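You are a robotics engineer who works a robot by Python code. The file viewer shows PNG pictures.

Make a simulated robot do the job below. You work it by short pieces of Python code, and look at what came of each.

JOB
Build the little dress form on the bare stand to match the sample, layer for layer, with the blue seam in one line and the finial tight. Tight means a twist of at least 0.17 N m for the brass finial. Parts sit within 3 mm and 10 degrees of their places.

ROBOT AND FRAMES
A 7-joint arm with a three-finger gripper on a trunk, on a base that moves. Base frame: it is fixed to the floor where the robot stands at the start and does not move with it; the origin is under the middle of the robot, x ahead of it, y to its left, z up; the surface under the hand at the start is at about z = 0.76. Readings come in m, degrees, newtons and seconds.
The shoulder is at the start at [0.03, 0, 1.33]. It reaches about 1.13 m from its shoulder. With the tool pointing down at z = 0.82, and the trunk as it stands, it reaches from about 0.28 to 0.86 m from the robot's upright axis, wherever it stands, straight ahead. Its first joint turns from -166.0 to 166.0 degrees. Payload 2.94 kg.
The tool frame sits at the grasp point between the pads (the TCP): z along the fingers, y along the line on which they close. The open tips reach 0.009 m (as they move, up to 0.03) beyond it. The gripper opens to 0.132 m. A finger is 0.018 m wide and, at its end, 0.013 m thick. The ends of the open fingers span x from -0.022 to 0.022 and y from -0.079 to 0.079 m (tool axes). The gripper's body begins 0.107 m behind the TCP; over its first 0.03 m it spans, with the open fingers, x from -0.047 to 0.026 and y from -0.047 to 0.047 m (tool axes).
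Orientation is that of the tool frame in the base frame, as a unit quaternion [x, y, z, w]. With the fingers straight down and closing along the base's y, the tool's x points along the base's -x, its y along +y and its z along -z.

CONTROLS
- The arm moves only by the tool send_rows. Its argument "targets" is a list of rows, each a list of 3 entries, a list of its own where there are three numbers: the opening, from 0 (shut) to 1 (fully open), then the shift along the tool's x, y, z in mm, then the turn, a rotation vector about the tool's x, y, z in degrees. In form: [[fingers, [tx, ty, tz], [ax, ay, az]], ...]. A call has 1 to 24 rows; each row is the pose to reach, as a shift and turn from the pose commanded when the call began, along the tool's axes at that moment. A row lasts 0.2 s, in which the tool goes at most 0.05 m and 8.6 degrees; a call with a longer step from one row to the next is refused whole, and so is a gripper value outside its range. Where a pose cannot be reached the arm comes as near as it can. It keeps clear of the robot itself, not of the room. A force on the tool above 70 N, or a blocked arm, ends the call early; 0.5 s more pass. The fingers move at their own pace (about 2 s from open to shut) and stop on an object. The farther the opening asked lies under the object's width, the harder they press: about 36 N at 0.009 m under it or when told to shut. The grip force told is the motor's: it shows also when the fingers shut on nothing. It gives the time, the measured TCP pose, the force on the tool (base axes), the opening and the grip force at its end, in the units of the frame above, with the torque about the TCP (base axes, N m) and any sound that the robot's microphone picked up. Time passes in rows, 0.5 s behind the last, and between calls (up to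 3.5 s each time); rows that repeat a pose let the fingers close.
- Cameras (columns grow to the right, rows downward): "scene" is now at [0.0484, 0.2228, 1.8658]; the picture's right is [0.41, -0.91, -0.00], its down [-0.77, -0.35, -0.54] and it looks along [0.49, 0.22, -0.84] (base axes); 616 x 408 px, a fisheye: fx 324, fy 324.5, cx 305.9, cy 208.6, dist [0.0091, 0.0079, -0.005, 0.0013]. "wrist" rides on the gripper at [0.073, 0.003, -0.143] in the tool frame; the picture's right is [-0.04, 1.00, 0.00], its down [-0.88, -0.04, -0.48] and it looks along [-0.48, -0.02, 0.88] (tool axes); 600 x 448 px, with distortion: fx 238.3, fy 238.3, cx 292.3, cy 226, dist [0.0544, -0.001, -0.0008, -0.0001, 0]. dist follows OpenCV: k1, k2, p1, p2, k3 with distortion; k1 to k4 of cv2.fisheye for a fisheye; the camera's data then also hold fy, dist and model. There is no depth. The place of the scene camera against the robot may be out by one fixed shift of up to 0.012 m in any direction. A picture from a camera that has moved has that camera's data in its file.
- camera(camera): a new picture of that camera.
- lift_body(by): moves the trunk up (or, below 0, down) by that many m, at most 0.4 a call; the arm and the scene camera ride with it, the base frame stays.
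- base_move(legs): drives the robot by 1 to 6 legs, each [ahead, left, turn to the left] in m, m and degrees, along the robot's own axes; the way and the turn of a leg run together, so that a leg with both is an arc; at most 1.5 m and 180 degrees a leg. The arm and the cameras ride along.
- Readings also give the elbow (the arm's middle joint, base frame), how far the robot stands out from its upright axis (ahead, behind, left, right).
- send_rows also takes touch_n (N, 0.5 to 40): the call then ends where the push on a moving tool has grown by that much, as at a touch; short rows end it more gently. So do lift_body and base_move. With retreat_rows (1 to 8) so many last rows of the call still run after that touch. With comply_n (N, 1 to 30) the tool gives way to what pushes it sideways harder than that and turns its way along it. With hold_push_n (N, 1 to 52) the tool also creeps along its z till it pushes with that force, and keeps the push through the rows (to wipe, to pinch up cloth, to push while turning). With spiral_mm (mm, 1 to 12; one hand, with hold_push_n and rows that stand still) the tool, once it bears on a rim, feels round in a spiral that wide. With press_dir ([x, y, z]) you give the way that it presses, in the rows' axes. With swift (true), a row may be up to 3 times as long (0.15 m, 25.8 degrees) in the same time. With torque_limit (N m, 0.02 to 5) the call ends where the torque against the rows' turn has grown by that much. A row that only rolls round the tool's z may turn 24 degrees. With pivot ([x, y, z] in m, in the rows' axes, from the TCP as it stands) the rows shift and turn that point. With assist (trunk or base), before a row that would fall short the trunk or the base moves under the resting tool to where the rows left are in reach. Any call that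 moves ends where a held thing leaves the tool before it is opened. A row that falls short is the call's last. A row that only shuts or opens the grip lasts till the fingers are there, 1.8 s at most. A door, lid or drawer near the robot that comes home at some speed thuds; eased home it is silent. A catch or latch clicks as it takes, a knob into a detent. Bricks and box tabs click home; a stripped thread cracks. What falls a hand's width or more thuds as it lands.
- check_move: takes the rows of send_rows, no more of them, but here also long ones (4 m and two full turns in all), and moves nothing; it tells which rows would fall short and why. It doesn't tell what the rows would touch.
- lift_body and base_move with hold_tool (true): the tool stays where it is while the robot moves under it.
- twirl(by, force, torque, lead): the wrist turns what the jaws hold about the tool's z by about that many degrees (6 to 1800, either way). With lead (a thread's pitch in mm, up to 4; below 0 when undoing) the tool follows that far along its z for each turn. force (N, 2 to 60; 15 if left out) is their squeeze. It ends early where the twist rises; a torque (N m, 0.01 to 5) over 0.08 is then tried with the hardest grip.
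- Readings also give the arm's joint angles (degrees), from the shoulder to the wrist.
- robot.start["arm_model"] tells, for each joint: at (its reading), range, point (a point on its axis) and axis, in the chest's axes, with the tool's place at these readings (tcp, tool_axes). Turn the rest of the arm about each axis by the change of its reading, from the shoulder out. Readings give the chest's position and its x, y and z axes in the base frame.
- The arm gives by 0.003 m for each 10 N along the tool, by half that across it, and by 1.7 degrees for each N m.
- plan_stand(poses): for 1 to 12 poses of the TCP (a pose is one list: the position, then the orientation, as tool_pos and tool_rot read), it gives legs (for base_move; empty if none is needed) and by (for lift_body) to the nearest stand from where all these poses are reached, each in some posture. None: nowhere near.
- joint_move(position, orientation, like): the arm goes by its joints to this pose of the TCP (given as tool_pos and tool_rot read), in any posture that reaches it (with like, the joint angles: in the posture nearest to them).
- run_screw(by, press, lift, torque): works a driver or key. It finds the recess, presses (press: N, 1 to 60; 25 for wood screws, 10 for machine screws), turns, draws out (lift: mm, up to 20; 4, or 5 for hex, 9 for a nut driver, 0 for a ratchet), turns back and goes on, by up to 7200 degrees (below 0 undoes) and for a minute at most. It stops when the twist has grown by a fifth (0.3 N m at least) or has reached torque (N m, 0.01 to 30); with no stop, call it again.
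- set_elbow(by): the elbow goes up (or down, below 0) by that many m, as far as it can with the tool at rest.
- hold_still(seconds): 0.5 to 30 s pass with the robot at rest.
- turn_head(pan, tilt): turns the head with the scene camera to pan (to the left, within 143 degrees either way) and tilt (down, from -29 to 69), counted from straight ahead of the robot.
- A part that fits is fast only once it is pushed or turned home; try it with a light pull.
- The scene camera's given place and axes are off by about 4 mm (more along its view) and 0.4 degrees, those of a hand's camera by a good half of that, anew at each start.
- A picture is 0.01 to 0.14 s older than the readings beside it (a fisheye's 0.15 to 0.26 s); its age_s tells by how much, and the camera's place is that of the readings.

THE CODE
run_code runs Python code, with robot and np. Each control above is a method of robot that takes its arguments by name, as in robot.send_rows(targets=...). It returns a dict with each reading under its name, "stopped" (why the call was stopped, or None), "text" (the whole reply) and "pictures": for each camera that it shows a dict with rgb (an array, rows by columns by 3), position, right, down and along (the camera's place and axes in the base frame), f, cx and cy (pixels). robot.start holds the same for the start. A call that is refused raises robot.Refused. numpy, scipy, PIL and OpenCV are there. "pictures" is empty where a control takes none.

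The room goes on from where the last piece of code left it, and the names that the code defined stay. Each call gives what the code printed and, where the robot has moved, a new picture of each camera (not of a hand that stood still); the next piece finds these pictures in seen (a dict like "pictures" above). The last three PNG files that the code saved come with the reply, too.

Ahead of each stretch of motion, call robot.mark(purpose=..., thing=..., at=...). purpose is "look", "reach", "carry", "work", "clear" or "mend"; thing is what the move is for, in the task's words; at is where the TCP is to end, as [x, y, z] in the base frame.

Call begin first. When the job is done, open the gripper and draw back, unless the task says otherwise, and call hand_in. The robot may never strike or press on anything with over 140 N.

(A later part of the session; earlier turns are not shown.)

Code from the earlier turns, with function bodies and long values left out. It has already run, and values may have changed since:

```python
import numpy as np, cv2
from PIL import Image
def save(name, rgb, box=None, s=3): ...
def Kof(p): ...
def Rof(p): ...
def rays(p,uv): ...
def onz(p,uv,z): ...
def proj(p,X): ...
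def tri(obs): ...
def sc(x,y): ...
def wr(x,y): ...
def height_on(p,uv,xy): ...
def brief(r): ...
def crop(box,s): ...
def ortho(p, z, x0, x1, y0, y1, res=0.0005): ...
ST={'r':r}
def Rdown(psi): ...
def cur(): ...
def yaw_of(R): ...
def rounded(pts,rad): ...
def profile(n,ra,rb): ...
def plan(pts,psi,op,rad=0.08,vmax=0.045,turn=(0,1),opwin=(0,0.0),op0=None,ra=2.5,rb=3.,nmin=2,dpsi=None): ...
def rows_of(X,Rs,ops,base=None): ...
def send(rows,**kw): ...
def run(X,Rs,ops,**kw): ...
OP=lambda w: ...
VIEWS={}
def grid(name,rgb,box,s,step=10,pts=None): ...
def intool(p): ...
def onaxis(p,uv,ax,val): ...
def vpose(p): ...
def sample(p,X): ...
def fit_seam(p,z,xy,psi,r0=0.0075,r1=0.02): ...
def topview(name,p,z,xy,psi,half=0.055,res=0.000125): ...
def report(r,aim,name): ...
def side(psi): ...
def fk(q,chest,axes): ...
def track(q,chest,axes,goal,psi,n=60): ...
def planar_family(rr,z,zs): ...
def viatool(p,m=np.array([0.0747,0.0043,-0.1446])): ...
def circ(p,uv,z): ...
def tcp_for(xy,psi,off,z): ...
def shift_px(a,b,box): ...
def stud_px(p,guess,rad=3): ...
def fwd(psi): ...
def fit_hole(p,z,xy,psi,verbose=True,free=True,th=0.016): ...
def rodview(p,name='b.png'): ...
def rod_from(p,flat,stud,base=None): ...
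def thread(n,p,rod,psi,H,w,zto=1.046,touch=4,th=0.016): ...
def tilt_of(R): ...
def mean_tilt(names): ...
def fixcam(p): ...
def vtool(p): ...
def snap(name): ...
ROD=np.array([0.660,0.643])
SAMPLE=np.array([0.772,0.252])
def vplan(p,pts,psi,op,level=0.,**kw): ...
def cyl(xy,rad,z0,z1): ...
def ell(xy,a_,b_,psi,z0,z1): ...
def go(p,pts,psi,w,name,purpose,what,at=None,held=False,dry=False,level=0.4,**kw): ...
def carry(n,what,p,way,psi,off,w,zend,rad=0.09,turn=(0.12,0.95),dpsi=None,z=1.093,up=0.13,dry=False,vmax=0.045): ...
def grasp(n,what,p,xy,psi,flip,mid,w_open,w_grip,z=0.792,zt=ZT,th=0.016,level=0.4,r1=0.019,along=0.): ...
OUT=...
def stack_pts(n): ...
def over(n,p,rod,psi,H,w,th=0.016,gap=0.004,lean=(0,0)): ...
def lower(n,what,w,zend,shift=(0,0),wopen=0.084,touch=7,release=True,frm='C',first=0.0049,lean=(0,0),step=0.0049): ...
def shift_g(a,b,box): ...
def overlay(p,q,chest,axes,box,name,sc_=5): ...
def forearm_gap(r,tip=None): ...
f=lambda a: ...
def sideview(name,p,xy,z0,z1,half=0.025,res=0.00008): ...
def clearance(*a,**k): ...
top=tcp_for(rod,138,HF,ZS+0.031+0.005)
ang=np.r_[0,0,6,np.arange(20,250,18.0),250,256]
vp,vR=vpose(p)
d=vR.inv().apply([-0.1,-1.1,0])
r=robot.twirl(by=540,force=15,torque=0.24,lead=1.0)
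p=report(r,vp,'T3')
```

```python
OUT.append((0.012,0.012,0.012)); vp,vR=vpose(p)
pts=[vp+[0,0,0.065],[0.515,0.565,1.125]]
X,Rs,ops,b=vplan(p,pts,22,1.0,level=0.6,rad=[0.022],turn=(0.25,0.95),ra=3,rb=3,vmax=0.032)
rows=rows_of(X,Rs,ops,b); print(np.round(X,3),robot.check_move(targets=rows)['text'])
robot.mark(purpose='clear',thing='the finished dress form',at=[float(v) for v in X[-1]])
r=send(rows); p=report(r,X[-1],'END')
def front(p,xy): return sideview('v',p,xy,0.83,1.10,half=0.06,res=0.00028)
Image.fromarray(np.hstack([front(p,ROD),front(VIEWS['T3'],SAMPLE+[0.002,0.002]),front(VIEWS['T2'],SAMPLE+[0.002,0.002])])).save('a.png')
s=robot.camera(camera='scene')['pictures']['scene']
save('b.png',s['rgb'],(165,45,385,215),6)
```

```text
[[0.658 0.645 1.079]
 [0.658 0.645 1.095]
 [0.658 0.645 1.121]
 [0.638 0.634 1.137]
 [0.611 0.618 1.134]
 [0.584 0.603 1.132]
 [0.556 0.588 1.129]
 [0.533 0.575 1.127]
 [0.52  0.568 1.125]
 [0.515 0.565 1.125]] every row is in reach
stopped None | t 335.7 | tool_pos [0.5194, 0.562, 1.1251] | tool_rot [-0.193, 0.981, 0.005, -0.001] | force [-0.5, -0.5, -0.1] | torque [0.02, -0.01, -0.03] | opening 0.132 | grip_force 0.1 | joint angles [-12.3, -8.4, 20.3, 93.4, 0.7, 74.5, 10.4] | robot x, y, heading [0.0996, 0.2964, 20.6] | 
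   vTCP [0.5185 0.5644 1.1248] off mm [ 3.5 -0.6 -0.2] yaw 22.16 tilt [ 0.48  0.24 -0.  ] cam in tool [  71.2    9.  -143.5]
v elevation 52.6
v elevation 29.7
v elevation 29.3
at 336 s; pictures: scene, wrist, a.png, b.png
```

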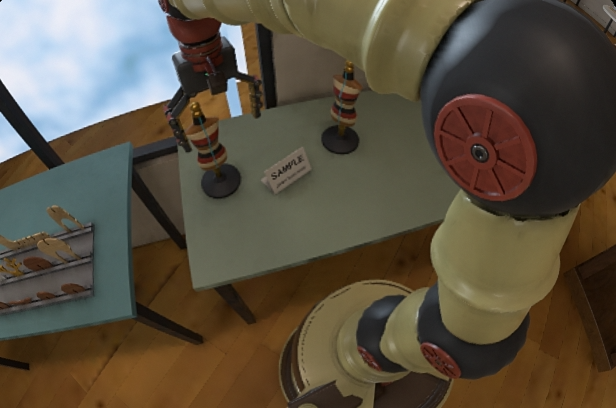

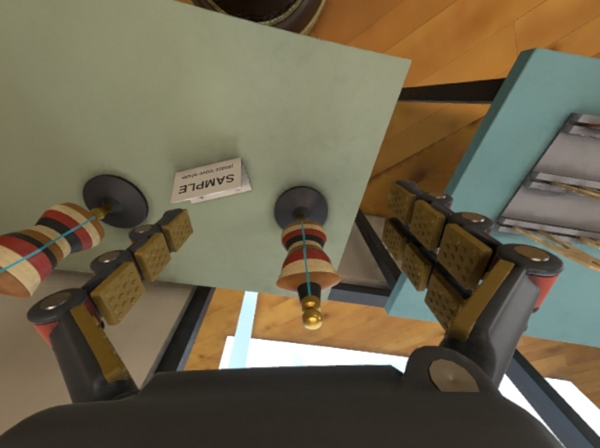

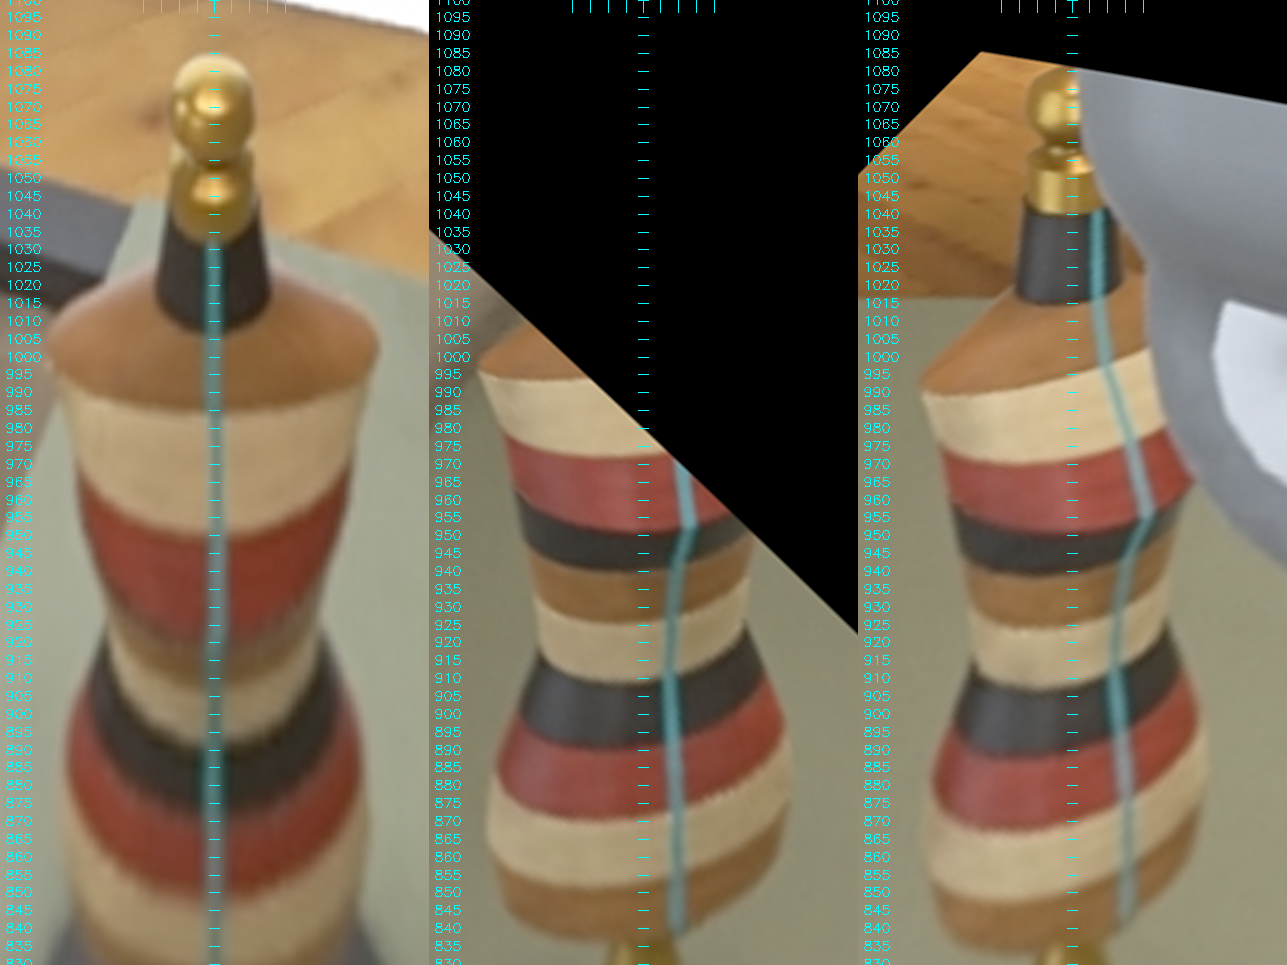

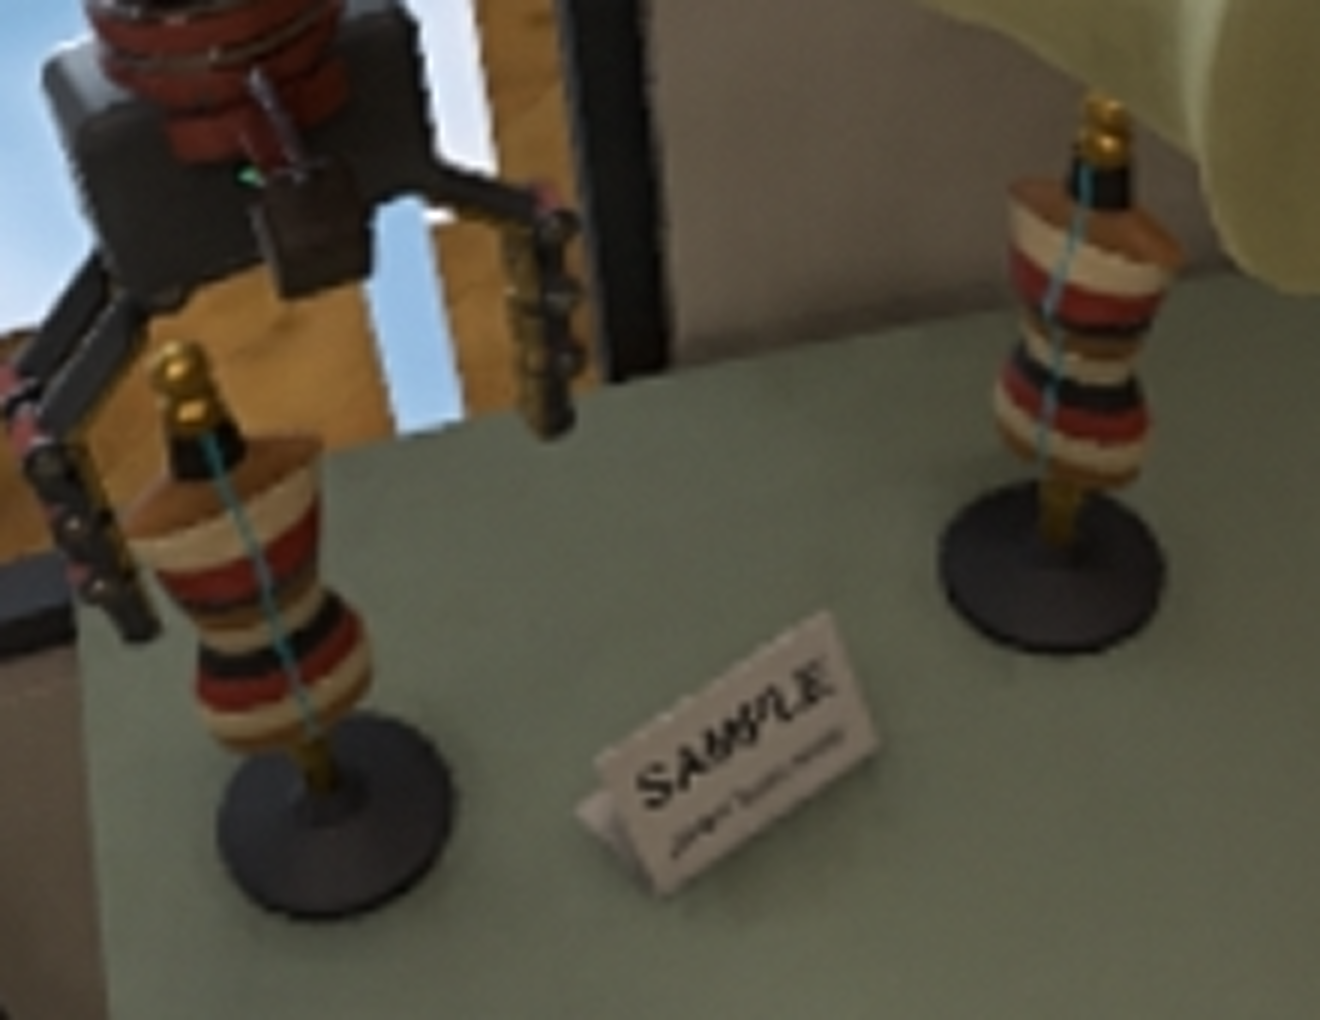

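Request:
hand_in()

```text
Handed in.
```

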